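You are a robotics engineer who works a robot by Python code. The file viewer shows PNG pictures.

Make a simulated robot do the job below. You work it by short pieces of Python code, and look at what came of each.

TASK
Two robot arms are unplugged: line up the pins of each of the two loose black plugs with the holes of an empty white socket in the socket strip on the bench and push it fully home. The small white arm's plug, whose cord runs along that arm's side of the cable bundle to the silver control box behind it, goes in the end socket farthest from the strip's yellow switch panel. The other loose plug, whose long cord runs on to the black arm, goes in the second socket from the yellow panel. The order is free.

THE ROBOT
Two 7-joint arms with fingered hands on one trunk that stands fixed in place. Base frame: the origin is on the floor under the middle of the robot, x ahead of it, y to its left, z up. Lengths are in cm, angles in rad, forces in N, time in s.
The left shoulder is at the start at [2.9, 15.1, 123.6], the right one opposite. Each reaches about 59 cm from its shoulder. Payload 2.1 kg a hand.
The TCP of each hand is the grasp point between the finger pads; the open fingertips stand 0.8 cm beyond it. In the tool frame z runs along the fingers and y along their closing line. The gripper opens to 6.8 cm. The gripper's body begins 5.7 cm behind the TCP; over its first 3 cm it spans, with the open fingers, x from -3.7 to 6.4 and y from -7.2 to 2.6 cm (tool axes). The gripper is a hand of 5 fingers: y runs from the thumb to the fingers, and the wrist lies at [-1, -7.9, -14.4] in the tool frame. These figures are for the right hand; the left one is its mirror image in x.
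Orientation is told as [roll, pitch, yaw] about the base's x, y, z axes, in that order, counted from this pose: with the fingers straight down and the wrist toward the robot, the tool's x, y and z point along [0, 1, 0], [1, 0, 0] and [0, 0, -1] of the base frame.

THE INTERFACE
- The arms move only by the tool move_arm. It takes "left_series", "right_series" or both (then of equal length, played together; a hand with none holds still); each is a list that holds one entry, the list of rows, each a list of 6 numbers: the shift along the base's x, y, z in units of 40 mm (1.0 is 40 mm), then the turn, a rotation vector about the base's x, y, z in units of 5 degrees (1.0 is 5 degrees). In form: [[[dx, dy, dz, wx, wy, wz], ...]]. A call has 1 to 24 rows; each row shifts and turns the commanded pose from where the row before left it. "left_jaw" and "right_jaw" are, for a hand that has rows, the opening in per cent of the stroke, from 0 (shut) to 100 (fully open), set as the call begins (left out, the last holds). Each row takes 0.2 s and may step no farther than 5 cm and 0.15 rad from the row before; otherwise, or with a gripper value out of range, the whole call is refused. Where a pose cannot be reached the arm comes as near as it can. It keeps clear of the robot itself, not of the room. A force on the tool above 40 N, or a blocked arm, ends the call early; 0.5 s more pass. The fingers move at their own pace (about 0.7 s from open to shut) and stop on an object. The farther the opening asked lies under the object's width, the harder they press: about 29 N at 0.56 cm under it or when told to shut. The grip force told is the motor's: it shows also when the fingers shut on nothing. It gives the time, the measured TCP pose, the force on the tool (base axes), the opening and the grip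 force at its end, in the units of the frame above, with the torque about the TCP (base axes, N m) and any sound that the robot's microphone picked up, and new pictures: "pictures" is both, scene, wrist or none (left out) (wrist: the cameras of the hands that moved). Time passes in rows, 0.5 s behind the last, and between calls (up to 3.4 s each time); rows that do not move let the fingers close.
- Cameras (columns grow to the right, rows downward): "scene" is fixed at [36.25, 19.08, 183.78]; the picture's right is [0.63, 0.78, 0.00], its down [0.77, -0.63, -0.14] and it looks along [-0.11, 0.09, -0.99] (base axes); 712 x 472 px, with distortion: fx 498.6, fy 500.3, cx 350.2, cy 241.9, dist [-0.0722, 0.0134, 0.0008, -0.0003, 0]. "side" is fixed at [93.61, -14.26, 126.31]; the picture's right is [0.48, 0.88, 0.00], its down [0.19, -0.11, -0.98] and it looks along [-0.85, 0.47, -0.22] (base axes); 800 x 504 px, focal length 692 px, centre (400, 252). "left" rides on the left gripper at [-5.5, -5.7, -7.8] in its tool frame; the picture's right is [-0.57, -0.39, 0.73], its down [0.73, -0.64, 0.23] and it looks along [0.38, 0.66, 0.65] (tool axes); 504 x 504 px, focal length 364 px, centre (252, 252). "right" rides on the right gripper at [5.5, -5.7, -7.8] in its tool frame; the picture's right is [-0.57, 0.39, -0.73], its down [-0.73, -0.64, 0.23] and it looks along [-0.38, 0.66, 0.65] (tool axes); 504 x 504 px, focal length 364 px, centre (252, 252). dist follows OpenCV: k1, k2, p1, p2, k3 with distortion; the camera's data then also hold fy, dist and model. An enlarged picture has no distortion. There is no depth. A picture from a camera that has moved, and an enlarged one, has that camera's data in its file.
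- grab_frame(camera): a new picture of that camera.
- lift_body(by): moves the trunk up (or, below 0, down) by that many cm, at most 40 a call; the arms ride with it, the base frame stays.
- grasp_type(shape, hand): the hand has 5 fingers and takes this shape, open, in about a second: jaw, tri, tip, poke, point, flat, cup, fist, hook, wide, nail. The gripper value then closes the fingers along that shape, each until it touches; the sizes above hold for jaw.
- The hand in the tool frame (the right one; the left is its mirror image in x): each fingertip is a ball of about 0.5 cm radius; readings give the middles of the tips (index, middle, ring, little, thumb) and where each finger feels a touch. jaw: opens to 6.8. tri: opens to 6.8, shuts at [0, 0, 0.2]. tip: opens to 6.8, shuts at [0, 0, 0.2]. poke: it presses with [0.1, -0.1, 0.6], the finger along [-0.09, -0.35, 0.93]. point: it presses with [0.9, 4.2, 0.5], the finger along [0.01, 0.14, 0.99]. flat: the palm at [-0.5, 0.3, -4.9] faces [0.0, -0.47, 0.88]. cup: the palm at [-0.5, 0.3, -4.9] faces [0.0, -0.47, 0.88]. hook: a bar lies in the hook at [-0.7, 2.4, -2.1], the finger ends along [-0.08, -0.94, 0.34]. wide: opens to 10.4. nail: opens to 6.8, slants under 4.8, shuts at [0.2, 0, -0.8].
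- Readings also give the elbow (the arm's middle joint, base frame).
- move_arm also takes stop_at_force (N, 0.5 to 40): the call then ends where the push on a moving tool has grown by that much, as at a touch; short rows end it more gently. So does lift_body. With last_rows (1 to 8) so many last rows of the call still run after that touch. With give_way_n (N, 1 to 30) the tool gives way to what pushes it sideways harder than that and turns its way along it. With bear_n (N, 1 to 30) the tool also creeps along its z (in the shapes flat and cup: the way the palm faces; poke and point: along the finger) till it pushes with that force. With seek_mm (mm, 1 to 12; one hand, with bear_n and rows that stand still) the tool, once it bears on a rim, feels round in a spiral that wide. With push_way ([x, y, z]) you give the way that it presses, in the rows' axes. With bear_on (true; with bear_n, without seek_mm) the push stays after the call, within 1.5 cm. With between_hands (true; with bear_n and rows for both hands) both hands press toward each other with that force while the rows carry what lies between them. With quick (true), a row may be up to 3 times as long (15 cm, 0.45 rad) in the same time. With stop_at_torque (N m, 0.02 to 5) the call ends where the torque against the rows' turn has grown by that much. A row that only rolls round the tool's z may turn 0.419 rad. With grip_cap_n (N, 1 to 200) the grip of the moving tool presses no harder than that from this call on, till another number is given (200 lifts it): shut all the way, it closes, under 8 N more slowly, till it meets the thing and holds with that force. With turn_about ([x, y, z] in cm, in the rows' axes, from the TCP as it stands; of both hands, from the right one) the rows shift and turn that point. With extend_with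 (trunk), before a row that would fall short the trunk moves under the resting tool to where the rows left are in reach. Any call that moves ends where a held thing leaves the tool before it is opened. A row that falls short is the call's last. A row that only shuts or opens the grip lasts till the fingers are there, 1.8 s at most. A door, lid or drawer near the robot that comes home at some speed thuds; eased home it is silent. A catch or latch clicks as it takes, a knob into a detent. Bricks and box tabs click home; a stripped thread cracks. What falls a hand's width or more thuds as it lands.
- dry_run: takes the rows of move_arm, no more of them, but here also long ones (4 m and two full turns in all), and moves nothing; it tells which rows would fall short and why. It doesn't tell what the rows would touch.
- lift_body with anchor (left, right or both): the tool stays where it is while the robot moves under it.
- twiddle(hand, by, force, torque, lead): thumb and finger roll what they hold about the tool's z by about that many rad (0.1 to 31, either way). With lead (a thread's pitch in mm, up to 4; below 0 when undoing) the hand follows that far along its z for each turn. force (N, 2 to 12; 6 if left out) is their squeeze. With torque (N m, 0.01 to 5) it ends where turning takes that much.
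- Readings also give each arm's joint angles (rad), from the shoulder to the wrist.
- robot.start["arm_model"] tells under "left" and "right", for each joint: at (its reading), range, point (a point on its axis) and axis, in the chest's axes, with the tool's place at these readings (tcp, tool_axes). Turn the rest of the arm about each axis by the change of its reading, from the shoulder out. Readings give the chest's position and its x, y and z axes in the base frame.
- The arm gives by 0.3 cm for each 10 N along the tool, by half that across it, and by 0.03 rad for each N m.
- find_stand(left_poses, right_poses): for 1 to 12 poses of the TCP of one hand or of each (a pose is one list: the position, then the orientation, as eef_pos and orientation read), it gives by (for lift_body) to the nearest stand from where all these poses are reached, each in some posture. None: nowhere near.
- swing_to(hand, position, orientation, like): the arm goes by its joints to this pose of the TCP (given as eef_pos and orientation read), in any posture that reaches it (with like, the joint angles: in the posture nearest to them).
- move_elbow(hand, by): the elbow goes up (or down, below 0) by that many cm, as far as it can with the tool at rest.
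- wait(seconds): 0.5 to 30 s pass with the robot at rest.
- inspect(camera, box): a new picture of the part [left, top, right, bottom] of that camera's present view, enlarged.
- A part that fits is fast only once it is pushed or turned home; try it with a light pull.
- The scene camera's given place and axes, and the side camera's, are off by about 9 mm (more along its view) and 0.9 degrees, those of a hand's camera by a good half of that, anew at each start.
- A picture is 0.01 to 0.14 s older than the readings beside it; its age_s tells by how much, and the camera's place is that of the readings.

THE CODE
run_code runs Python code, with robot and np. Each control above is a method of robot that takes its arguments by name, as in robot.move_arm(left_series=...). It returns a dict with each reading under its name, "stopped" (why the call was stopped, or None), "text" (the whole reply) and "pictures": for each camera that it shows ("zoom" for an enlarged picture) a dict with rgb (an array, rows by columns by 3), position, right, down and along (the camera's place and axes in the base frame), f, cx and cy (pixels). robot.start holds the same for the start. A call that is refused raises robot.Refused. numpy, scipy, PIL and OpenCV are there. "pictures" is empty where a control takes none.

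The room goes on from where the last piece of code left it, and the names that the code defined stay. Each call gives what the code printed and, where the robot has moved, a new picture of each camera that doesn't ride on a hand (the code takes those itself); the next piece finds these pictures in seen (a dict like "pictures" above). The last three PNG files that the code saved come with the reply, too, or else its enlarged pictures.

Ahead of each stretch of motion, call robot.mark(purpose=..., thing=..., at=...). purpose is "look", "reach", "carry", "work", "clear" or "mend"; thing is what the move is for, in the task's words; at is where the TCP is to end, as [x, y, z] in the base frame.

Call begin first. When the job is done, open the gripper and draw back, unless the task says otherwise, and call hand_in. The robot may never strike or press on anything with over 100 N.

Request:
begin()

```text
The code runs in /workdir/runs/start0.
t: 0.0
left_eef_pos: [28.06, 30.73, 124.49]
left_orientation: [-0.002, 0.0, 0.003]
left_wrist_force: [0.2, -0.1, 0.8]
left_ft_torque: [-0.04, -0.02, 0.02]
left_gripper_width: 6.77
left_grip_force: 0.0
left_shape: jaw
left_fingertips: [[-0.34, 3.81, 0.19], [0.69, 3.91, 0.21], [1.79, 3.9, -0.05], [2.8, 3.68, -1.15], [0.02, -3.9, 0.13]]
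left_joint angles: [0.192, 1.614, 0.569, 1.934, 1.63, -1.625, 0.386]
left_elbow: [4.45, 36.63, 126.15]
right_eef_pos: [38.99, 2.63, 124.92]
right_orientation: [-0.001, 0.001, 0.0]
right_wrist_force: [0.6, 0.7, 0.2]
right_ft_torque: [-0.03, -0.02, -0.02]
right_gripper_width: 6.77
right_grip_force: 0.0
right_shape: jaw
right_fingertips: [[0.3, 3.77, 0.24], [-0.72, 3.97, 0.31], [-1.78, 3.89, 0.01], [-2.86, 3.72, -1.19], [0.07, -3.92, 0.06]]
right_joint angles: [1.948, 0.141, -1.302, 1.349, -1.922, 1.71, -2.002]
right_elbow: [23.65, -15.74, 131.51]
trunk travel left (down, up): [-47.5, 42.9]
chest position: [1.35, 0.23, 123.59]
chest axes: [[0.9991, 0.0003, -0.0426], [-0.0004, 1.0, -0.0021], [0.0426, 0.0021, 0.9991]]
at 0 s; pictures: scene, side
```

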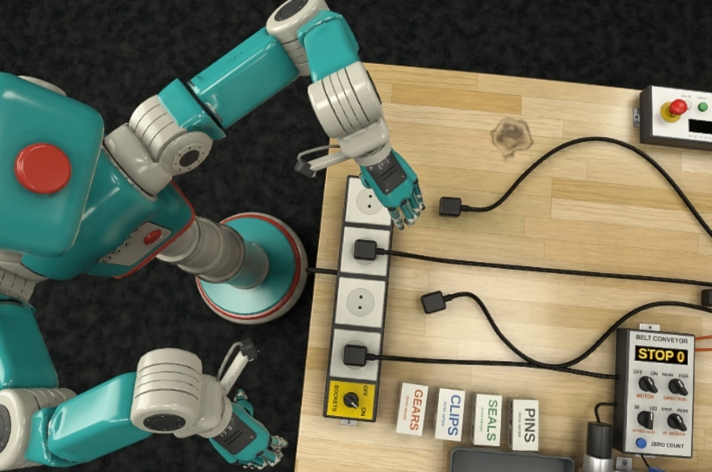

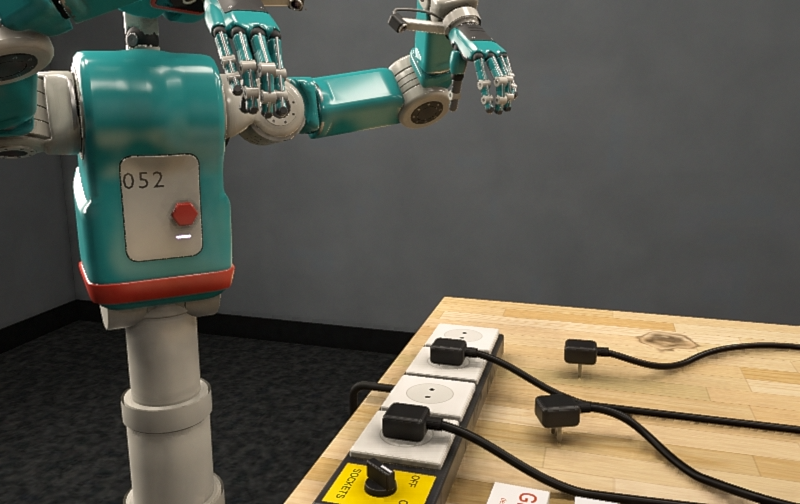

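```python
print(robot.start.keys())
for k,v in robot.start.items():
    if k not in('pictures','text'): print(k,v)
for c,p in robot.start['pictures'].items():
    print(c,{k:v for k,v in p.items() if k!='rgb'})
from PIL import Image
def save(p,name):
    Image.fromarray(np.asarray(p['rgb']).astype(np.uint8)).save(name)
r=robot.inspect(camera='scene',box=[310,160,500,350]); save(r['pictures']['zoom'],'a.png')
print({k:v for k,v in r['pictures']['zoom'].items() if k!='rgb'})
r=robot.inspect(camera='side',box=[340,300,640,500]); save(r['pictures']['zoom'],'b.png')
print({k:v for k,v in r['pictures']['zoom'].items() if k!='rgb'})
r=robot.inspect(camera='scene',box=[480,70,712,472]); save(r['pictures']['zoom'],'c.png')
```

```text
dict_keys(['stopped', 'text', 't', 'left_eef_pos', 'left_orientation', 'left_wrist_force', 'left_ft_torque', 'left_gripper_width', 'left_grip_force', 'left_shape', 'left_fingertips', 'left_joint angles', 'left_elbow', 'right_eef_pos', 'right_orientation', 'right_wrist_force', 'right_ft_torque', 'right_gripper_width', 'right_grip_force', 'right_shape', 'right_fingertips', 'right_joint angles', 'right_elbow', 'trunk travel left (down, up)', 'chest position', 'chest axes', 'pictures', 'arm_model'])
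stopped None
t 0.0
left_eef_pos [28.06, 30.73, 124.49]
left_orientation [-0.002, 0.0, 0.003]
left_wrist_force [0.2, -0.1, 0.8]
left_ft_torque [-0.04, -0.02, 0.02]
left_gripper_width 6.77
left_grip_force 0.0
left_shape jaw
left_fingertips [[-0.34, 3.81, 0.19], [0.69, 3.91, 0.21], [1.79, 3.9, -0.05], [2.8, 3.68, -1.15], [0.02, -3.9, 0.13]]
left_joint angles [0.192, 1.614, 0.569, 1.934, 1.63, -1.625, 0.386]
left_elbow [4.45, 36.63, 126.15]
right_eef_pos [38.99, 2.63, 124.92]
right_orientation [-0.001, 0.001, 0.0]
right_wrist_force [0.6, 0.7, 0.2]
right_ft_torque [-0.03, -0.02, -0.02]
right_gripper_width 6.77
right_grip_force 0.0
right_shape jaw
right_fingertips [[0.3, 3.77, 0.24], [-0.72, 3.97, 0.31], [-1.78, 3.89, 0.01], [-2.86, 3.72, -1.19], [0.07, -3.92, 0.06]]
right_joint angles [1.948, 0.141, -1.302, 1.349, -1.922, 1.71, -2.002]
right_elbow [23.65, -15.74, 131.51]
trunk travel left (down, up) [-47.5, 42.9]
chest position [1.35, 0.23, 123.59]
chest axes [[0.9991, 0.0003, -0.0426], [-0.0004, 1.0, -0.0021], [0.0426, 0.0021, 0.9991]]
arm_model {'left': {'at': [0.19181, 1.61391, 0.56828, 1.93417, 1.63049, -1.62508, 0.38659], 'range': [[-1.15192, 2.96706], [-0.40143, 2.56563], [-2.56563, 2.56563], [0.03491, 2.51327], [-2.86234, 2.86234], [-2.00713, 2.00713], [-3.00197, 3.00197]], 'point': [[1.56, 8.91, 0.03], [1.56, 14.83, 0.04], [1.51, 21.37, 0.33], [3.21, 36.58, 2.76], [8.22, 36.49, 7.56], [17.51, 31.31, 16.19], [21.02, 31.33, 11.96]], 'axis': [[0.0001, -1.0, -0.0021], [0.981, -0.0003, 0.1941], [0.0085, -0.999, -0.0444], [0.6913, 0.0379, -0.7215], [-0.6783, 0.3781, -0.6301], [-0.2897, -0.9256, -0.2435], [-0.6375, -0.0032, 0.7705]], 'slides': [False, False, False, False, False, False, False], 'tcp': [26.08, 30.37, 2.18], 'tool_axes': [[-0.0008, 1.0, 0.0034], [0.999, 0.0007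, 0.0454], [0.0454, 0.0035, -0.999]]}, 'right': {'at': [1.94849, 0.14207, -1.30149, 1.34844, -1.92126, 1.71007, -2.00207], 'range': [[-1.15192, 2.96706], [-0.40143, 2.56563], [-2.56563, 2.56563], [0.03491, 2.51327], [-2.86234, 2.86234], [-2.00713, 2.00713], [-3.00197, 3.00197]], 'point': [[1.56, -9.42, -0.01], [1.56, -15.34, -0.02], [7.58, -16.27, 2.39], [21.7, -16.03, 8.78], [25.44, -11.12, 11.93], [28.59, 1.2, 17.05], [32.09, 1.22, 12.81]], 'axis': [[0.0001, -1.0, -0.0021], [0.372, 0.0019, -0.9282], [0.9189, -0.1423, 0.368], [-0.3936, -0.2652, 0.8802], [0.2296, 0.8988, 0.3735], [-0.7009, 0.4189, -0.5773], [0.6369, 0.0032, -0.7709]], 'slides': [False, False, False, False, False, False, False], 'tcp': [37.14, 2.25, 3.04], 'tool_axes': [[-0.0013, 1.0, 0.0031], [0.999, 0.0012, 0.0447], [0.0447, 0.0032, -0.999]]}}
scene {'position': array([ 36.25,  19.08, 183.78]), 'right': array([0.6316, 0.7753, 0.    ]), 'down': array([ 0.768 , -0.6257, -0.1365]), 'along': array([-0.1058,  0.0862, -0.9906]), 'f': 498.6, 'cx': 350.2, 'cy': 241.9, 'fy': 500.3, 'dist': array([-0.0722,  0.0134,  0.0008, -0.0003,  0.    ]), 'model': 'radial', 'age_s': 0.069}
right {'position': array([ 33.48,   8.25, 132.72]), 'right': array([ 0.3893, -0.5645,  0.7279]), 'down': array([-0.6394, -0.7345, -0.2277]), 'along': array([ 0.6631, -0.3767, -0.6469]), 'f': 363.9, 'cx': 252.0, 'cy': 252.0, 'age_s': 0.045}
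left {'position': array([ 22.29,  25.39, 132.2 ]), 'right': array([-0.3869, -0.5676, -0.7267]), 'down': array([-0.6421,  0.7314, -0.2294]), 'along': array([ 0.6618,  0.3779, -0.6475]), 'f': 363.9, 'cx': 252.0, 'cy': 252.0, 'age_s': 0.049}
side {'position': array([ 93.61, -14.26, 126.31]), 'right': array([0.4829, 0.8757, 0.    ]), 'down': array([ 0.1909, -0.1053, -0.9759]), 'along': array([-0.8546,  0.4713, -0.2181]), 'f': 692.4, 'cx': 400.0, 'cy': 252.0, 'age_s': 0.06}
{'position': array([ 36.25,  19.08, 183.78]), 'right': array([0.6316, 0.7753, 0.    ]), 'down': array([ 0.768 , -0.6257, -0.1365]), 'along': array([-0.1058,  0.0862, -0.9906]), 'f': 1238.3, 'cx': 218.2, 'cy': 204.6, 'age_s': 0.069}
{'position': array([ 93.61, -14.26, 126.31]), 'right': array([0.4829, 0.8757, 0.    ]), 'down': array([ 0.1909, -0.1053, -0.9759]), 'along': array([-0.8546,  0.4713, -0.2181]), 'f': 1744.8, 'cx': 173.2, 'cy': -121.0, 'age_s': 0.06}
at 0 s; pictures: a.png, b.png, c.png
```

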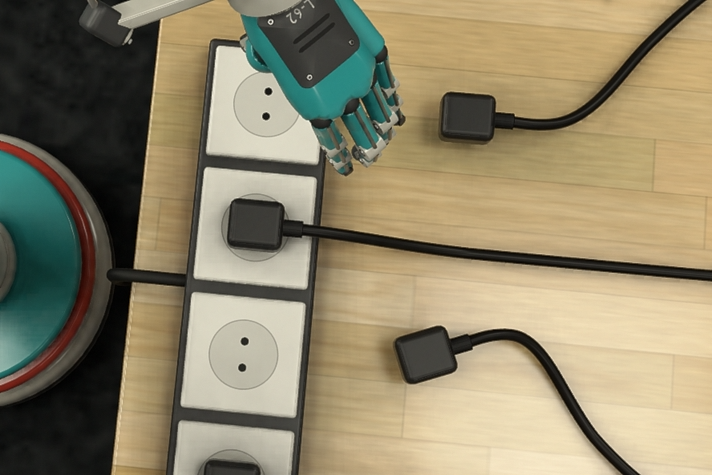

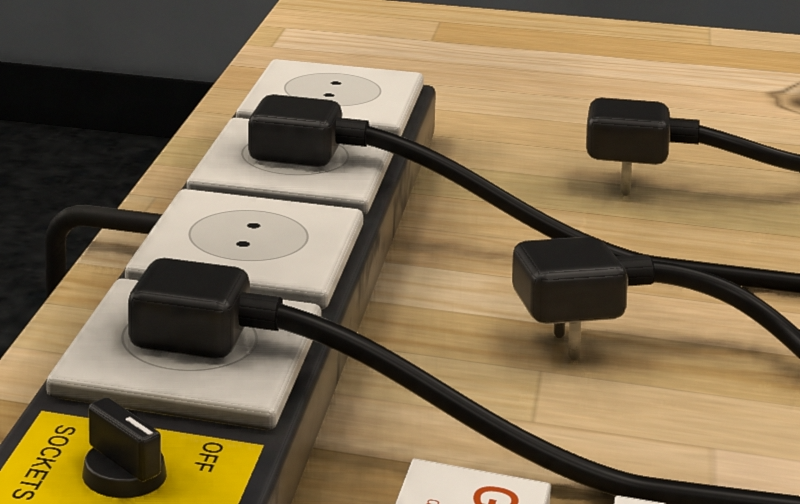

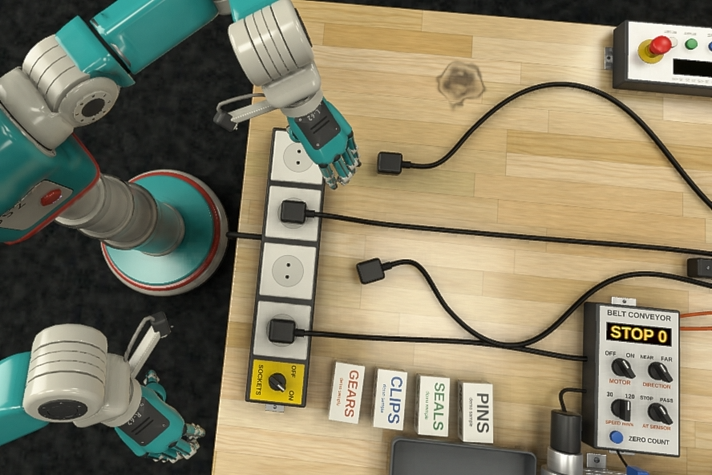

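```python
for c in ('left','right'):
    r=robot.grab_frame(camera=c); save(r['pictures'][c],c+'.png')
r=robot.inspect(camera='scene',box=[560,200,712,400]); save(r['pictures']['zoom'],'c.png')
```

```text
at 0 s; pictures: left.png, right.png, c.png
```

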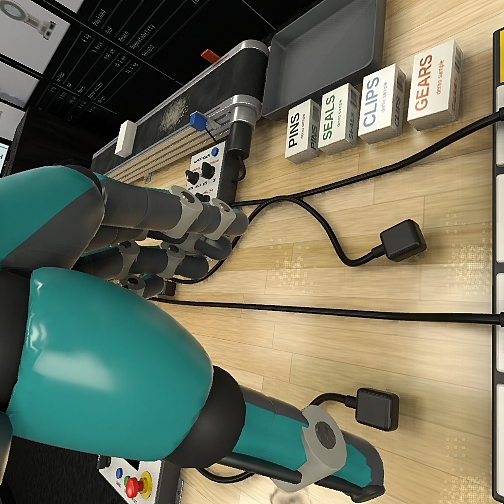

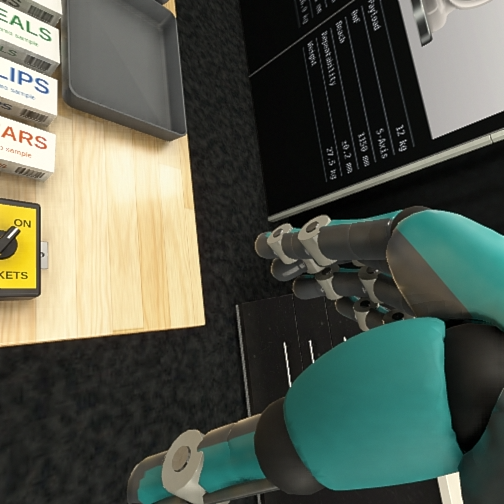

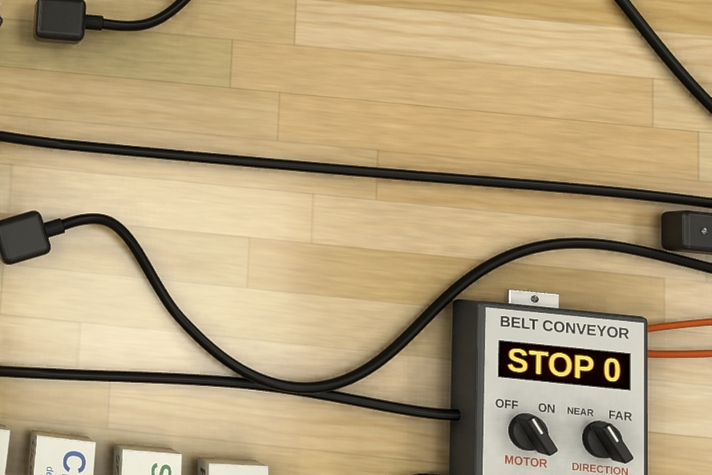

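```python
import cv2
Z={}
def zoom(cam,box,name=None):
    r=robot.inspect(camera=cam,box=box); p=r['pictures']['zoom']
    if name: save(p,name+'.png'); Z[name]=p
    return p
def ray(p,u,v):
    if 'dist' in p:
        K=np.array([[p['f'],0,p['cx']],[0,p.get('fy',p['f']),p['cy']],[0,0,1]])
        x,y=cv2.undistortPoints(np.array([[[u,v]]],float),K,np.array(p['dist']))[0,0]
    else:
        x,y=(u-p['cx'])/p['f'],(v-p['cy'])/p['f']
    d=x*np.array(p['right'])+y*np.array(p['down'])+np.array(p['along'])
    return np.array(p['position'],float),d/np.linalg.norm(d)
def onz(p,u,v,z):
    o,d=ray(p,u,v); return o+d*(z-o[2])/d[2]
def tri(*rays):
    A=np.zeros((3,3));b=np.zeros(3)
    for o,d in rays:
        M=np.eye(3)-np.outer(d,d);A+=M;b+=M@o
    x=np.linalg.solve(A,b)
    return x,[round(float(np.linalg.norm(np.cross(x-o,d))),2) for o,d in rays]
def proj(p,X):
    d=np.array(X,float)-p['position']; z=d@p['along']
    return np.array([p['cx']+p['f']*(d@p['right'])/z,p['cy']+p['f']*(d@p['down'])/z])
np.set_printoptions(precision=2,suppress=True)
zoom('scene',[345,170,475,240],'s1')
zoom('scene',[335,265,465,335],'s2')
zoom('side',[400,315,610,445],'d1')
```

```text
at 0 s; pictures: s1.png, s2.png, d1.png
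```

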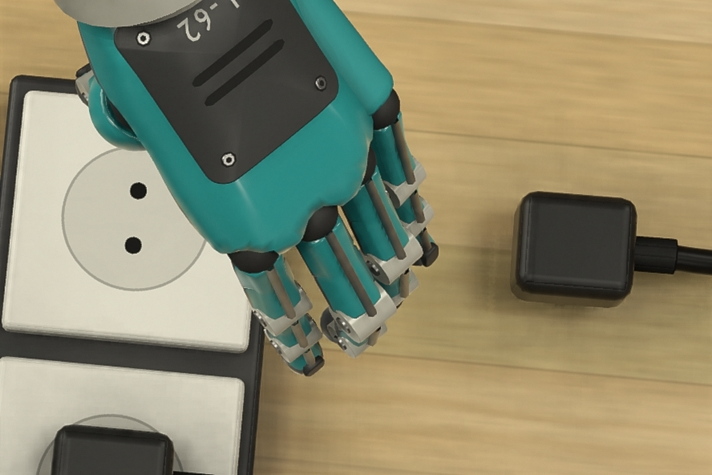

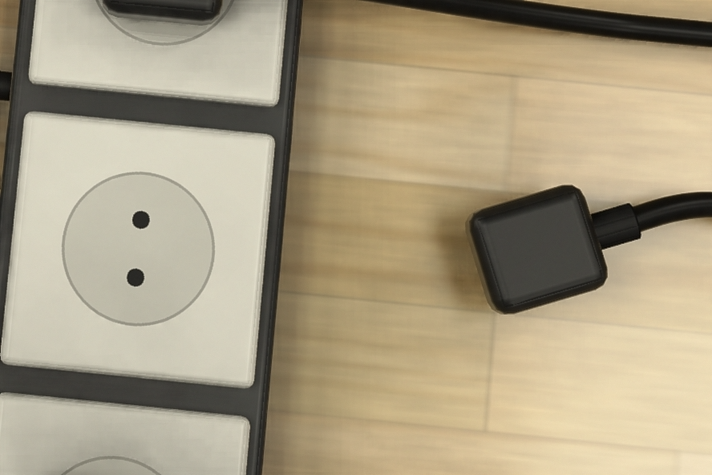

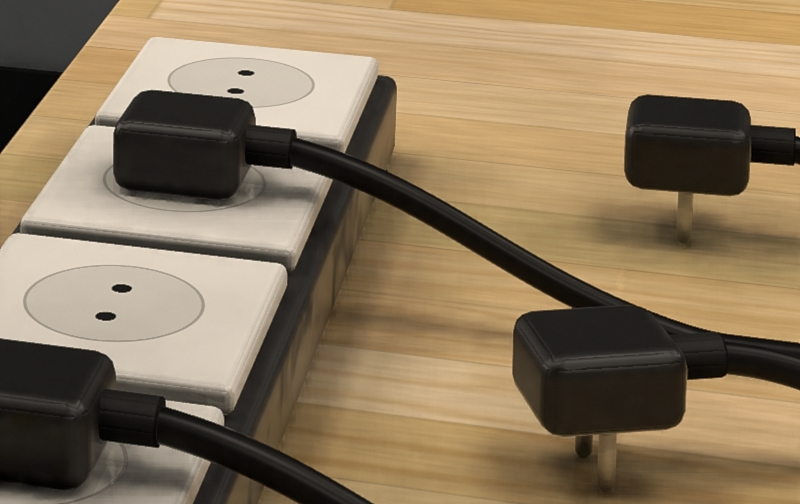

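```python
s1,s2,d1=Z['s1'],Z['s2'],Z['d1']
pts={'h4a':((s1,138.5,190.5),(d1,246,73)),'h4b':((s1,133,245),(d1,235.5,91)),
'h2a':((s2,141,219.5),(d1,121.5,288.5)),'h2b':((s2,135.5,277.5),(d1,105,316.5)),
'Atop':((s1,577,243),(d1,689,109)),'Btop':((s2,539,247),(d1,598,329))}
P={}
for k,(a,b) in pts.items():
    x,e=tri(ray(*a),ray(*b));P[k]=x;print(k,x,e)
for k in '42':
    d=P['h%sa'%k]-P['h%sb'%k];print(k,np.linalg.norm(d),np.degrees(np.arctan2(d[1],d[0])))
d=P['h4a']-P['h2a'];print(np.linalg.norm(d),np.degrees(np.arctan2(d[1],d[0])))
L=robot.grab_frame(camera='left')['pictures']['left']
for k in('Atop','Btop'):print(k,proj(L,P[k]))
zoom('left',[340,190,450,300],'l1');zoom('left',[320,355,430,465],'l2');
zoom('left',[0,0,252,252],'l3')
```

```text
h4a [22.73 34.59 96.37] [0.14, 0.14]
h4b [24.02 33.29 96.35] [0.14, 0.14]
h2a [35.48 21.87 96.12] [0.19, 0.19]
h2b [36.8  20.56 96.09] [0.2, 0.2]
Atop [33.26 44.66 96.66] [0.03, 0.03]
Btop [44.24 31.26 96.35] [0.1, 0.1]
4 1.8364153523042737 134.9095384656842
2 1.8586923654244736 134.94506299606746
18.017899676765015 135.0743657001759
Atop [355.2  399.32]
Btop [381.58 237.66]
at 0 s; pictures: l1.png, l2.png, l3.png
```

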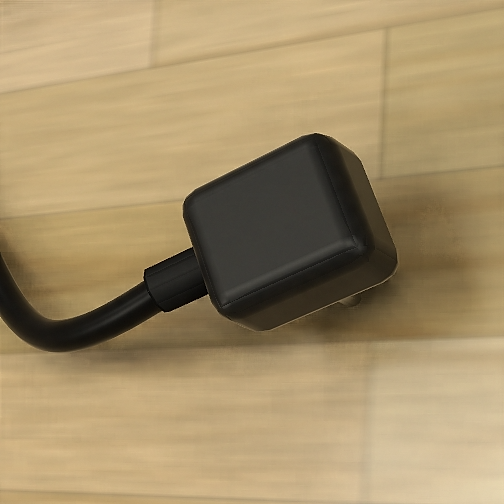

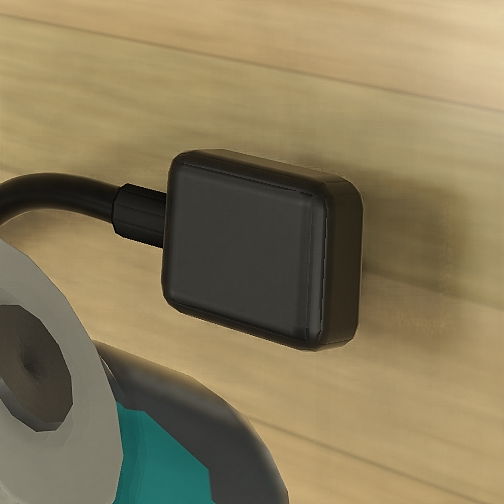

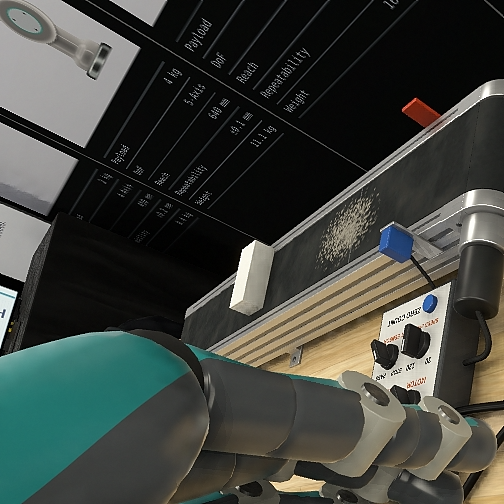

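```python
y45=-np.pi/4
poses=[[33,44.7,95.5,0,0,y45],[44,31,95.5,0,0,-0.44],[23.4,34,97.5,0,0,y45],[36,21,97.5,0,0,y45],[33,44.7,103,0,0,y45],[44,31,103,0,0,-0.44],[23.4,34,105,0,0,y45],[36,21,105,0,0,y45]]
r=robot.find_stand(left_poses=poses);print(r['text'])
for p in poses[:4]:
    print(p,robot.find_stand(left_poses=[p])['text'])
zoom('side',[420,30,540,125],'d2');zoom('side',[195,35,315,130],'d3');zoom('scene',[380,180,440,240],'s3')
```

```text
by: None
[33, 44.7, 95.5, 0, 0, -0.7853981633974483] by: None
[44, 31, 95.5, 0, 0, -0.44] by: -20.0
[23.4, 34, 97.5, 0, 0, -0.7853981633974483] by: 0.0
[36, 21, 97.5, 0, 0, -0.7853981633974483] by: 0.0
at 0 s; pictures: scene, side, d2.png, d3.png, s3.png
```

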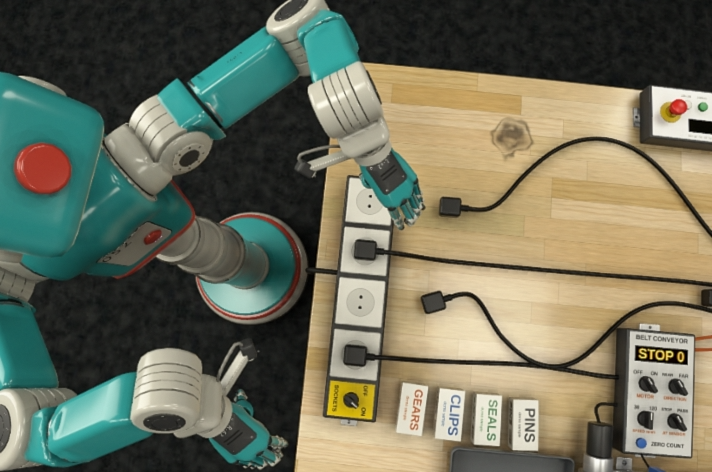

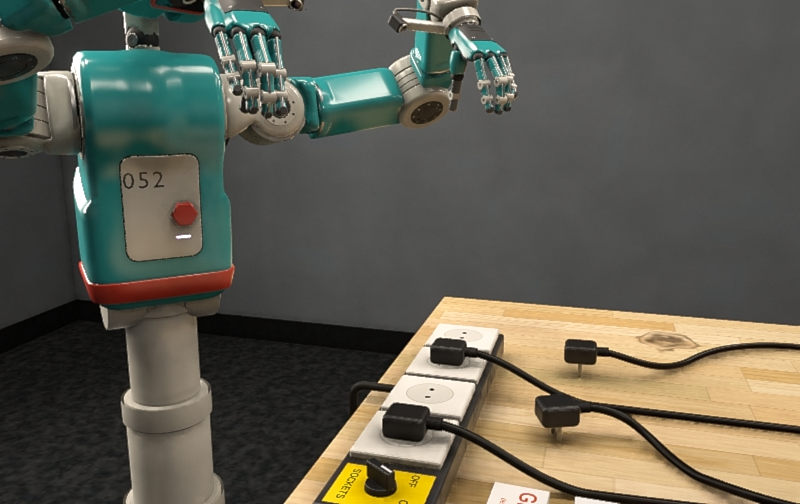

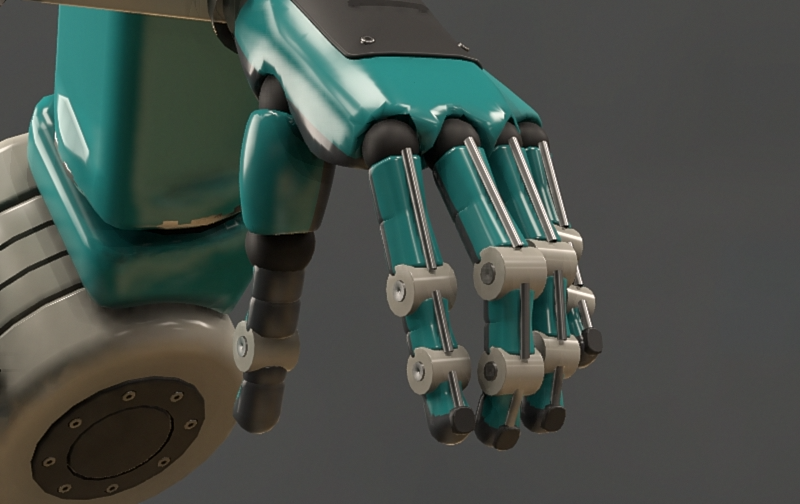

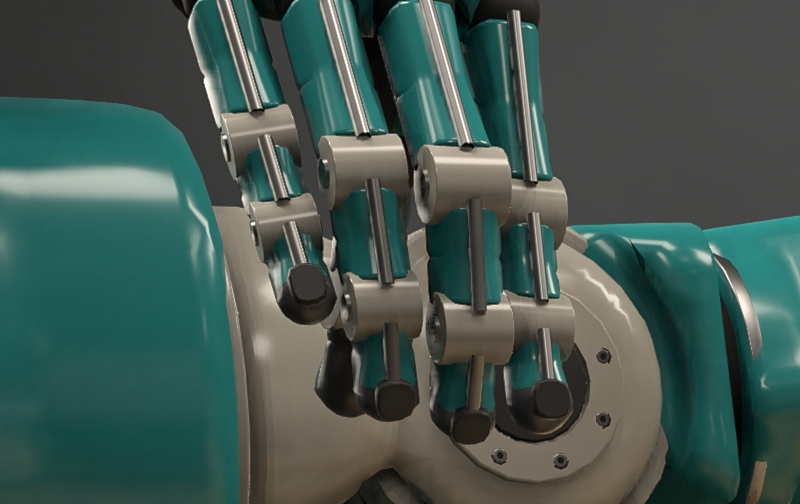

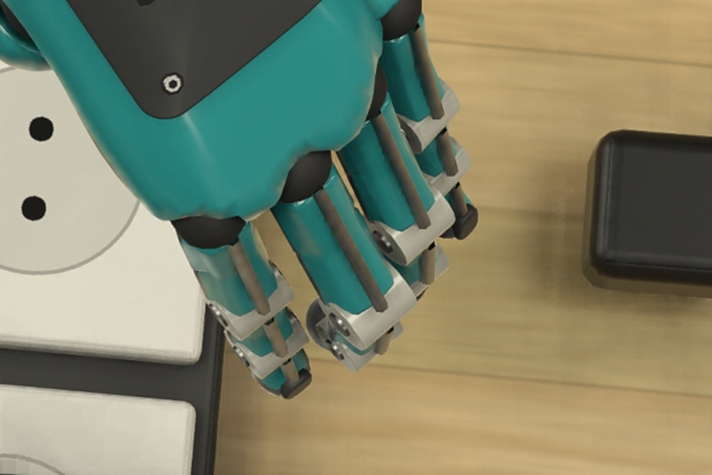

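```python
from scipy.spatial.transform import Rotation as Ro
R0=np.array([[0,1,0],[1,0,0],[0,0,-1.]]).T
def Rof(o): return Ro.from_euler('xyz',o).as_matrix()@R0
def tips(r,h):
    return np.array(r[h+'_eef_pos'])+np.array(r[h+'_fingertips'])@Rof(r[h+'_orientation']).T
S=robot.start
from PIL import ImageDraw
def overlay(p,Xs,name,rad=0.5):
    im=Image.fromarray(np.asarray(p['rgb']).astype(np.uint8));d=ImageDraw.Draw(im)
    for X in Xs:
        u,v=proj(p,X);z=(np.array(X)-p['position'])@p['along'];rr=max(2,rad*p['f']/z)
        d.ellipse([u-rr,v-rr,u+rr,v+rr],outline=(255,0,0))
    im.save(name+'.png')
TL,TR=tips(S,'left'),tips(S,'right')
for n,T in(('d2',TL),('d3',TR),('s3',TL)):
    print(n,[proj(Z[n],X) for X in T])
zoom('scene',[240,415,310,472],'s4');overlay(Z['s4'],TR,'s4')
print([proj(Z['s4'],X) for X in TR])
Z['L0']=L;overlay(L,TL,'L0');print([proj(L,X) for X in TL])
Rr=robot.grab_frame(camera='right')['pictures']['right'];Z['R0']=Rr;overlay(Rr,TR,'R0');print([proj(Rr,X) for X in TR])
```

```text
d2 [array([435.48, 459.09]), array([479.66, 459.64]), array([523.29, 446.08]), array([558.01, 390.89]), array([241.72, 447.86])]
d3 [array([496.95, 449.12]), array([431.53, 455.67]), array([354.41, 434.58]), array([269.07, 345.73]), array([324.48, 423.96])]
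s3 [array([274.05, 337.58]), array([329.5 , 300.83]), array([385.95, 252.32]), array([437.04, 184.97]), array([-28.33, -56.62])]
[array([372.61, 245.31]), array([325.25, 303.07]), array([258.9 , 354.46]), array([173.97, 422.49]), array([  27.38, -176.19])]
[array([229.9 , 233.61]), array([214.68, 252.57]), array([194.43, 272.09]), array([157.96, 289.7 ]), array([336.63, 448.88])]
[array([272.72, 246.71]), array([287.65, 263.58]), array([307.6 , 283.12]), array([347.53, 301.01]), array([165.02, 466.47])]
at 0 s; pictures: s4.png, L0.png, R0.png
```

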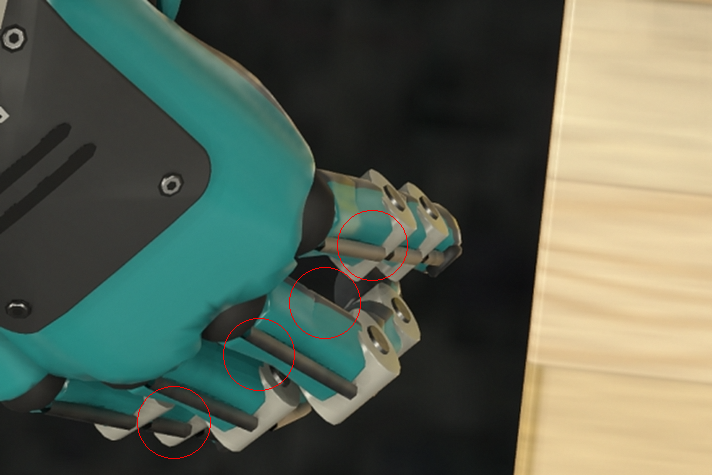

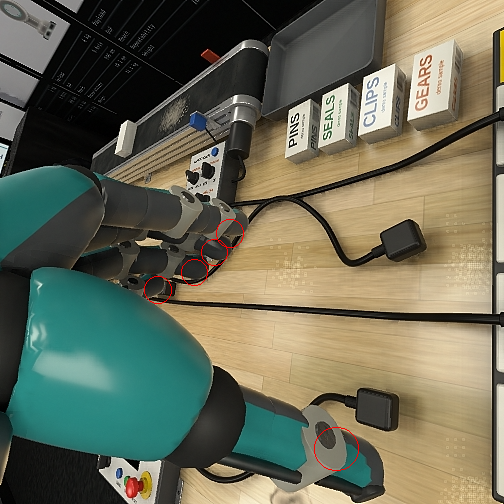

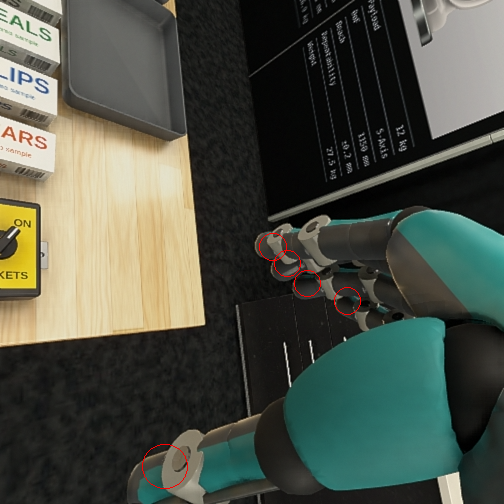

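```python
zoom('left',[310,400,414,504],'l4');zoom('left',[170,180,270,280],'l5');zoom('left',[270,20,504,254],'l6')
```

```text
at 0 s; pictures: l4.png, l5.png, l6.png
```

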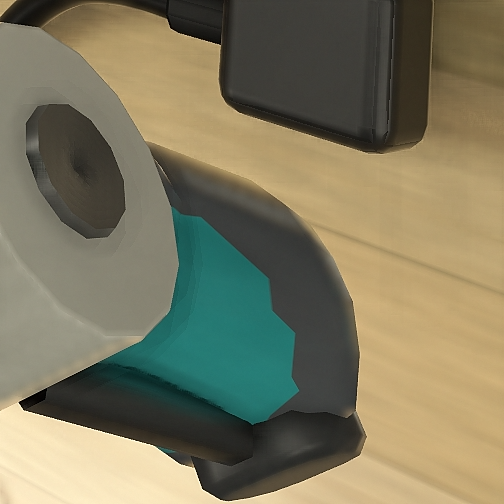

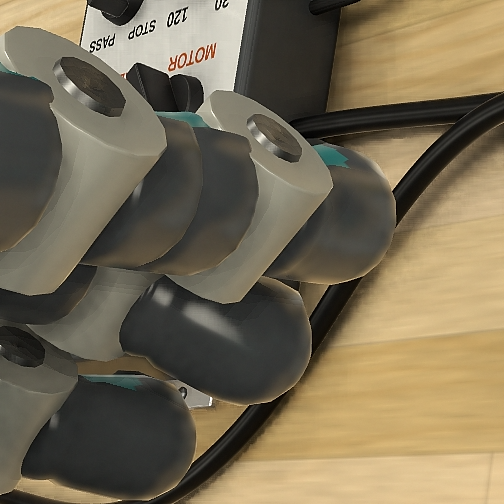

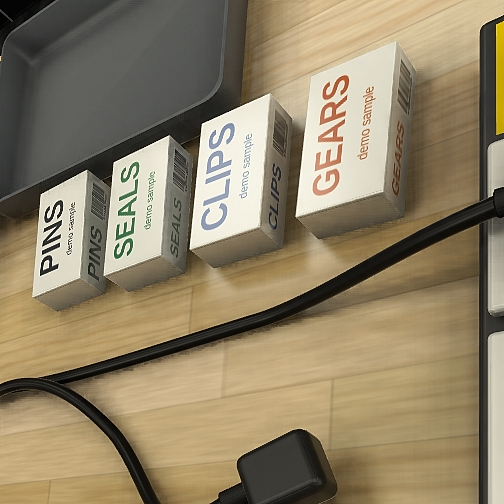

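```python
zoom('scene',[390,365,550,471],'s5');zoom('side',[300,420,640,504],'d4');zoom('right',[0,60,280,340],'r1')
```

```text
at 0 s; pictures: s5.png, d4.png, r1.png
```

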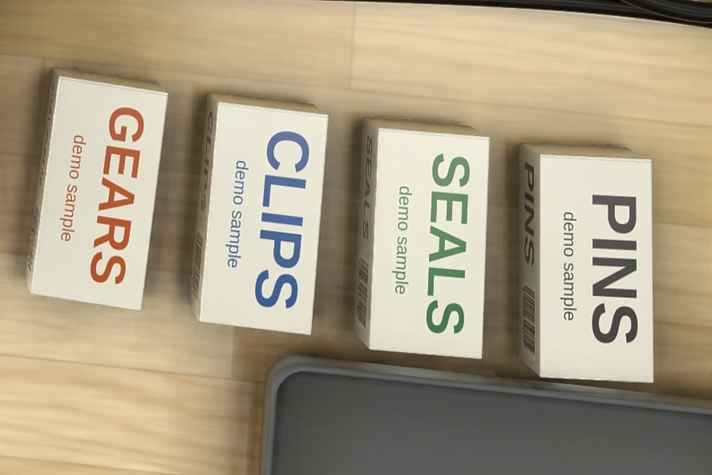

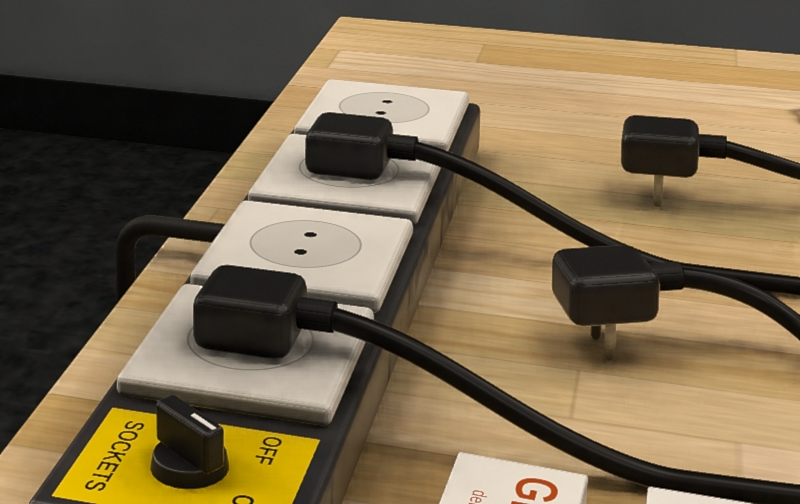

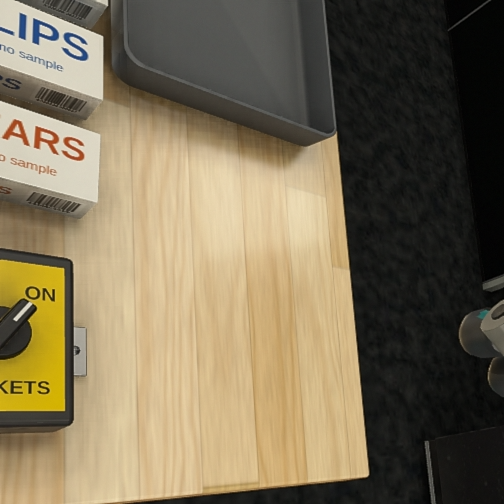

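```python
from scipy.optimize import least_squares
CAMS=['scene','side','left','right']
def camof(n): return {'s':'scene','d':'side','l':'left','r':'right'}[n[0].lower()]
CE={c:np.zeros(6) for c in CAMS}
def corr(n,ce=None):
    p=Z[n];e=(ce or CE)[camof(n)]
    M=np.array([p['right'],p['down'],p['along']]).T
    M2=M@Ro.from_rotvec(e[3:]).as_matrix()
    q=dict(p);q['position']=np.array(p['position'])+M@e[:3];q['right'],q['down'],q['along']=M2.T
    return q
KN=[] # picture, 3d, uv, sigma cm
for n,T,uv in(('d2',TL,[(448,424),(495,428),(541,412),(583,347),(257,412)]),('d3',TR,[(537,404),(459,414),(383,393),(304,298),(343,389)]),
  ('s3',TL,[(284,375),None,None,(449,218),None]),('s4',TR,[(430,238),None,None,None,None]),('l5',TL,[(330,213),(245,339),(130,440),None,None]),('l4',TL,[None]*4+[(245,320)]),('R0',TR,[(269,245),(285,265),None,None,(150,483)])):
    for X,u in zip(T,uv):
        if u: KN.append((n,X,u,0.15))
OB={'h4a':[('s1',138.5,190.5),('d1',246,73)],'h4b':[('s1',133,245),('d1',235.5,91)],
'h2a':[('s2',141,219.5),('d1',121.5,288.5)],'h2b':[('s2',135.5,277.5),('d1',105,316.5)],
'Atop':[('s1',577,243),('d1',689,109),('l2',243,251)],'Btop':[('s2',539,247),('d1',598,329),('l1',272,222)],
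'gNW':[('s5',59,77),('l6',384,191),('d4',459,453)],'gNE':[('s5',168,92),('l6',296,216),('d4',587,474)],
'gSE':[('s5',141,309),('l6',311,76),('r1',100,135)],'gSW':[('s5',32,294),('l6',396,41),('r1',97,203)],
'cNW':[('s5',216,102),('l6',257,229),('d4',648,488)],'cNE':[('s5',328,114),('l6',190,248)],
'cSE':[('s5',311,335),('l6',202,123),('r1',103,36)],'cSW':[('s5',200,322),('l6',270,93),('r1',102,96)],
'pNW':[('s5',540,153),('l6',76,282)],'pNE':[('s5',651,159),('l6',33,297)],'pSE':[('s5',653,383),('l6',40,192)],'pSW':[('s5',541,377),('l6',87,169)]}
SIG={'Atop':0.1,'Btop':0.1}
LEVEL=[['h4a','h4b','h2a','h2b'],['gNW','gNE','gSE','gSW','cNW','cNE','cSE','cSW','pNW','pNE','pSE','pSW']]
EXTRA=[]
def fit(verbose=True):
    global CE,P
    keys=list(OB)
    x0=np.concatenate([CE[c] for c in CAMS]+[tri(*[ray(corr(n),u,v) for n,u,v in OB[k]])[0] for k in keys])
    def res(x,show=False):
        ce={c:x[6*i:6*i+6] for i,c in enumerate(CAMS)};X={k:x[24+3*i:27+3*i] for i,k in enumerate(keys)}
        cache={};out=[]
        def e(n,Xx,uv):
            if n not in cache: cache[n]=corr(n,ce)
            q=cache[n];z=(Xx-q['position'])@q['along']
            return (proj(q,Xx)-uv)*z/q['f']
        for c in CAMS:
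            s=np.array([.5,.5,.9,.01,.01,.01]) if c in('scene','side') else np.array([.35,.35,.45,.006,.006,.006])
            out+=list(ce[c]/s)
        for n,Xx,uv,s in KN:
            r=e(n,Xx,uv);out+=list(r/s)
            if show and np.abs(r).max()>0.15:print('K',n,r)
        for k in keys:
            for n,u,v in OB[k]:
                r=e(n,X[k],(u,v));out+=list(r/SIG.get(k,0.04))
                if show and np.abs(r).max()>0.06:print(k,n,r)
        for g in LEVEL:
            zs=np.array([X[k][2] for k in g]);out+=list((zs-zs.mean())/0.04)
        for f in EXTRA: out+=list(np.atleast_1d(f(X)))
        return np.array(out)
    s=least_squares(res,x0,loss='soft_l1',f_scale=2)
    CE={c:s.x[6*i:6*i+6] for i,c in enumerate(CAMS)};P={k:s.x[24+3*i:27+3*i] for i,k in enumerate(keys)}
    cov=np.linalg.inv(s.jac.T@s.jac);sd=np.sqrt(np.diag(cov))
    if verbose:
        res(s.x,True)
        for c in CAMS:print(c,CE[c][:3],np.degrees(CE[c][3:]))
        for i,k in enumerate(keys):
            if k[0] not in 'gcp':print(k,P[k],sd[24+3*i:27+3*i])
fit()
```

```text
K d3 [-0.16  0.06]
K s3 [ 0.15 -0.08]
Atop l2 [-0.07 -0.  ]
cNW s5 [ 0.11 -0.04]
cNW l6 [ 0.15 -0.08]
cSW r1 [0.01 0.17]
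pNW s5 [ 0.18 -0.1 ]
pNW l6 [ 0.1  -0.13]
pNE l6 [-0.06  0.  ]
scene [ 0.33 -0.13 -1.5 ] [ 0.35 -0.74  0.47]
side [-0.63  0.19  0.08] [-0.4   0.2   0.06]
left [-0.14  0.2   0.96] [-0.17 -0.56  0.09]
right [ 0.12 -0.02  0.66] [-0.07  0.18  0.05]
h4a [21.51 34.89 95.06] [0.14 0.14 0.15]
h4b [22.85 33.54 95.06] [0.14 0.13 0.15]
h2a [34.64 21.71 95.06] [0.12 0.11 0.14]
h2b [35.98 20.36 95.06] [0.12 0.1  0.14]
Atop [32.39 45.04 95.41] [0.13 0.17 0.18]
Btop [43.66 31.15 95.36] [0.13 0.13 0.17]
at 0 s; pictures: none, as the robot has not moved
```

```python
def rect(n,z,uvs):
    X=np.array([onz(corr(n),u,v,z) for u,v in uvs]);return X
# edges of tops (outline) : two long edges
for nm,n,z,e1,e2,ends in(('A','s1',95.2,[(535,192),(622,197)],[(528,292),(617,297)],[(517,242),(636,248)]),
                     ('B','s2',95.2,[(480,209),(564,185)],[(515,312),(597,288)],[(484,263),(595,231)])):
    a,b,c=rect(n,z,e1),rect(n,z,e2),rect(n,z,ends)
    an=[np.degrees(np.arctan2(*(q[1]-q[0])[1::-1])) for q in(a,b,c)]
    print(nm,an,'w',np.linalg.norm(a.mean(0)-b.mean(0)),'l',np.linalg.norm(c[1]-c[0]),c.mean(0))
# heights from side view
def onvert(n,u,v,xy):
    o,d=ray(corr(n),u,v);t=((np.array(xy)-o[:2])@d[:2])/(d[:2]@d[:2]);return o+t*d
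cA=P['Atop'][:2];w=np.array([.707,-.707])
print('A bottom',onvert('d1',686,192,cA+w*1.6),'pin tip',onvert('d1',685,243,cA+w*.95))
for lam in(0,8,12,15,20):
    l=np.radians(lam)
    ps=[[32.4,45,94.3,l,0,y45],[32.4,45,102,l,0,y45],[22.2,34.2,96.4,l,0,y45],[22.2,34.2,104,l,0,y45]]
    pb=[[43.7,31.2,94.3,l,0,-.42],[43.7,31.2,102,l,0,-.42],[35.3,21,96.4,l,0,y45],[35.3,21,104,l,0,y45]]
    print(lam,robot.find_stand(left_poses=ps)['text'],robot.find_stand(left_poses=pb)['text'],robot.find_stand(left_poses=ps+pb)['text'])
print(robot.dry_run(right_series=[[[0,0,0,0,0,1.0]]*12])['text'])
```

```text
A [np.float64(46.904017203545045), np.float64(47.02822178581072), np.float64(47.34207870853957)] w 3.463475250968541 l 4.012124608106661 [32.44 45.05 95.2 ]
B [np.float64(66.25636989873553), np.float64(66.56026982183927), np.float64(66.36226931182442)] w 3.519470644088258 l 3.8131282871539427 [43.68 31.23 95.2 ]
A bottom [33.6  43.99 93.15] pin tip [33.19 44.5  91.11]
0 by: None by: -10.0 by: None
8 by: None by: -10.0 by: None
12 by: None by: -10.0 by: None
15 by: -10.0 by: -10.0 by: -10.0
20 by: -10.0 by: -10.0 by: -10.0
right hand would fall short: row 11, 12 (row 11: joint 7 at its end (1 is at the shoulder); short by 0.1 cm and 0.052 rad; another posture of the arm reaches the last pose; with extend_with the robot looks for a place from which the rows are in reach)
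right fingertips at the last pose, as now bent (base frame): [[40.4, 6.1, 124.7], [41.4, 5.6, 124.6], [42.3, 5.1, 124.9], [43.1, 4.4, 126.1], [36.9, -0.8, 124.8]]
at 0 s; pictures: scene, side
```

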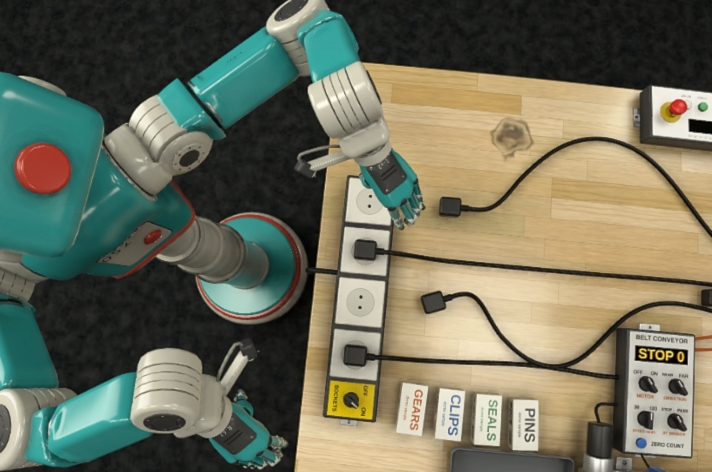

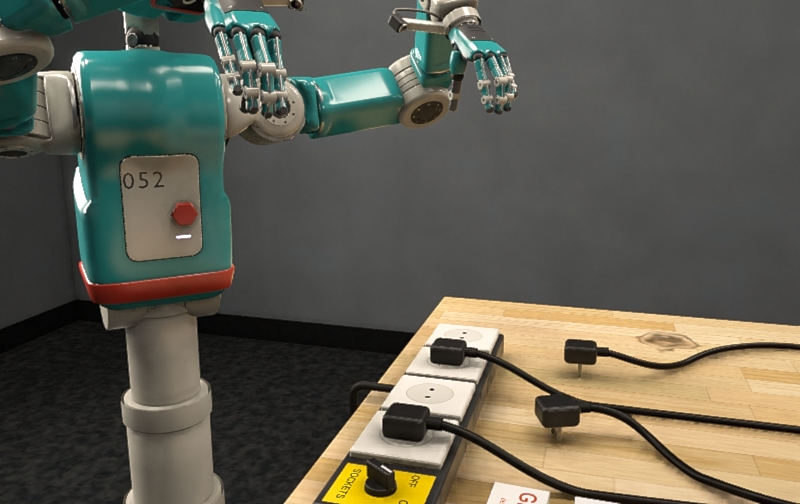

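```python
ST=dict(robot.start)
def upd(r):
    global ST
    if 'left_eef_pos' in r: ST=r
    return r
def cur(h='left'): return np.array(ST[h+'_eef_pos'],float),Rof(ST[h+'_orientation'])
def rows_via(ways,n,h='left',ease=True,start=None):
    # smooth path through waypoints [(pos,R),...]
    from scipy.interpolate import PchipInterpolator
    p0,Rc=start or cur(h)
    ps=np.array([p0]+[np.array(w[0],float) for w in ways]);Rs=[Rc]+[w[1] for w in ways]
    rv=np.array([Ro.from_matrix(Rx@Rc.T).as_rotvec() for Rx in Rs])
    seg=np.sqrt((np.diff(ps,axis=0)**2).sum(1)+(20**2)*(np.diff(rv,axis=0)**2).sum(1))+1e-6
    s=np.r_[0,np.cumsum(seg)]/seg.sum()
    f=PchipInterpolator(s,np.c_[ps,rv])
    t=np.linspace(0,1,n+1)
    if ease: t=0.4*t+0.6*(3*t**2-2*t**3)
    q=f(t);rows=[]
    for a,b in zip(q[:-1],q[1:]):
        w=(Ro.from_rotvec(b[3:])*Ro.from_rotvec(a[3:]).inv()).as_rotvec()
        rows.append([float(x) for x in np.r_[(b[:3]-a[:3])/4,np.degrees(w)/5]])
    return rows
def show(r,h='left'):
    print('t',r.get('t'),'stopped',r['stopped'])
    for l in r['text'].split('\n'):
        if not l.startswith(('right_' if h=='left' else 'left_','chest axes','t:')):print(' ',l)
Rlook=Ro.from_rotvec(np.radians(8)*np.array([.707,-.707,0])).as_matrix()@Rof([0,0,np.radians(37)])
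tgt=[30,36,124]
rows=rows_via([(tgt,Rlook)],7)
d=robot.dry_run(left_series=[rows]);print(d['text'])
```

```text
every row is in reach
left fingertips at the last pose, as now bent (base frame): [[33.0, 38.0, 124.3], [32.4, 38.9, 124.3], [31.7, 39.8, 124.6], [30.8, 40.3, 125.8], [26.6, 33.7, 123.4]]
at 0 s; pictures: scene, side
```

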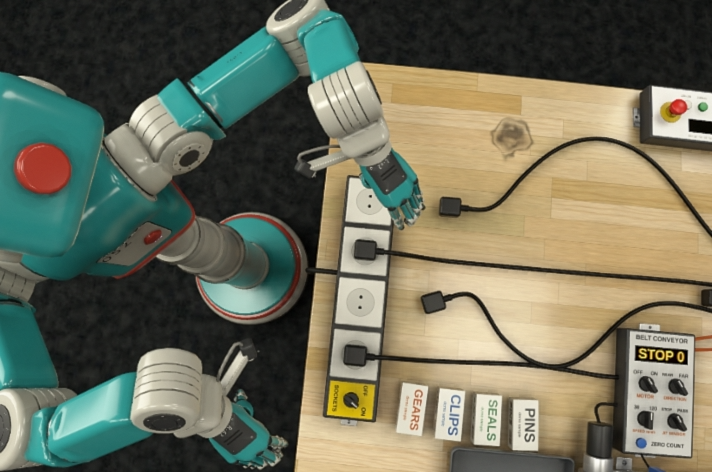

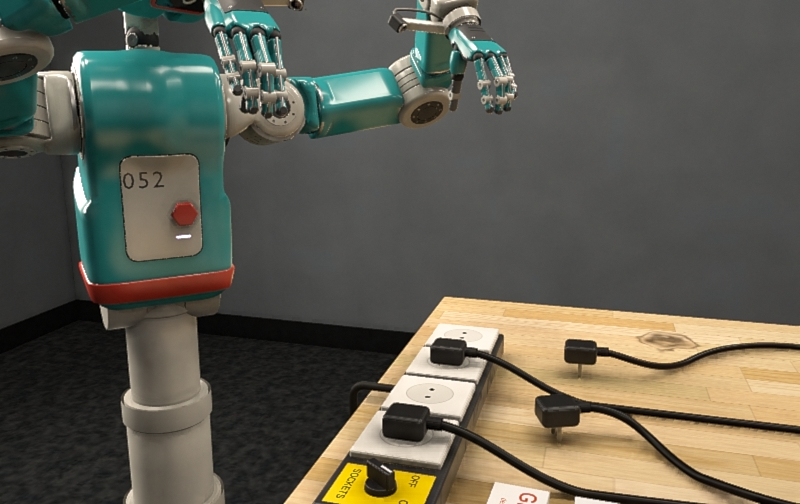

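```python
robot.mark(purpose='look',thing="the plugs' cords and the two robot arms",at=tgt)
r=upd(robot.move_arm(left_series=[rows],pictures='wrist'));show(r)
Z['L1']=r['pictures']['left'];save(Z['L1'],'L1.png')
zoom('left',[0,0,300,300],'l7')
```

```text
t 2.5 stopped None
  left_eef_pos: [29.74, 36.03, 124.02]
  left_orientation: [0.02, -0.133, 0.641]
  left_wrist_force: [-0.1, 0.0, 0.9]
  left_ft_torque: [0.0, 0.0, 0.0]
  left_gripper_width: 6.77
  left_grip_force: 0.1
  left_shape: jaw
  left_fingertips: [[-0.34, 3.81, 0.19], [0.69, 3.91, 0.21], [1.79, 3.9, -0.05], [2.8, 3.68, -1.15], [0.02, -3.9, 0.13]]
  left_joint angles: [0.157, 1.649, 0.485, 1.972, 1.201, -1.676, 0.913]
  left_elbow: [4.99, 36.89, 126.9]
  left joints allow a turn about the tool's z of: [2.269, -2.094]
  trunk travel left (down, up): [-47.5, 42.9]
  chest position: [1.35, 0.23, 123.59]
at 3 s; pictures: scene, side, L1.png, l7.png
```

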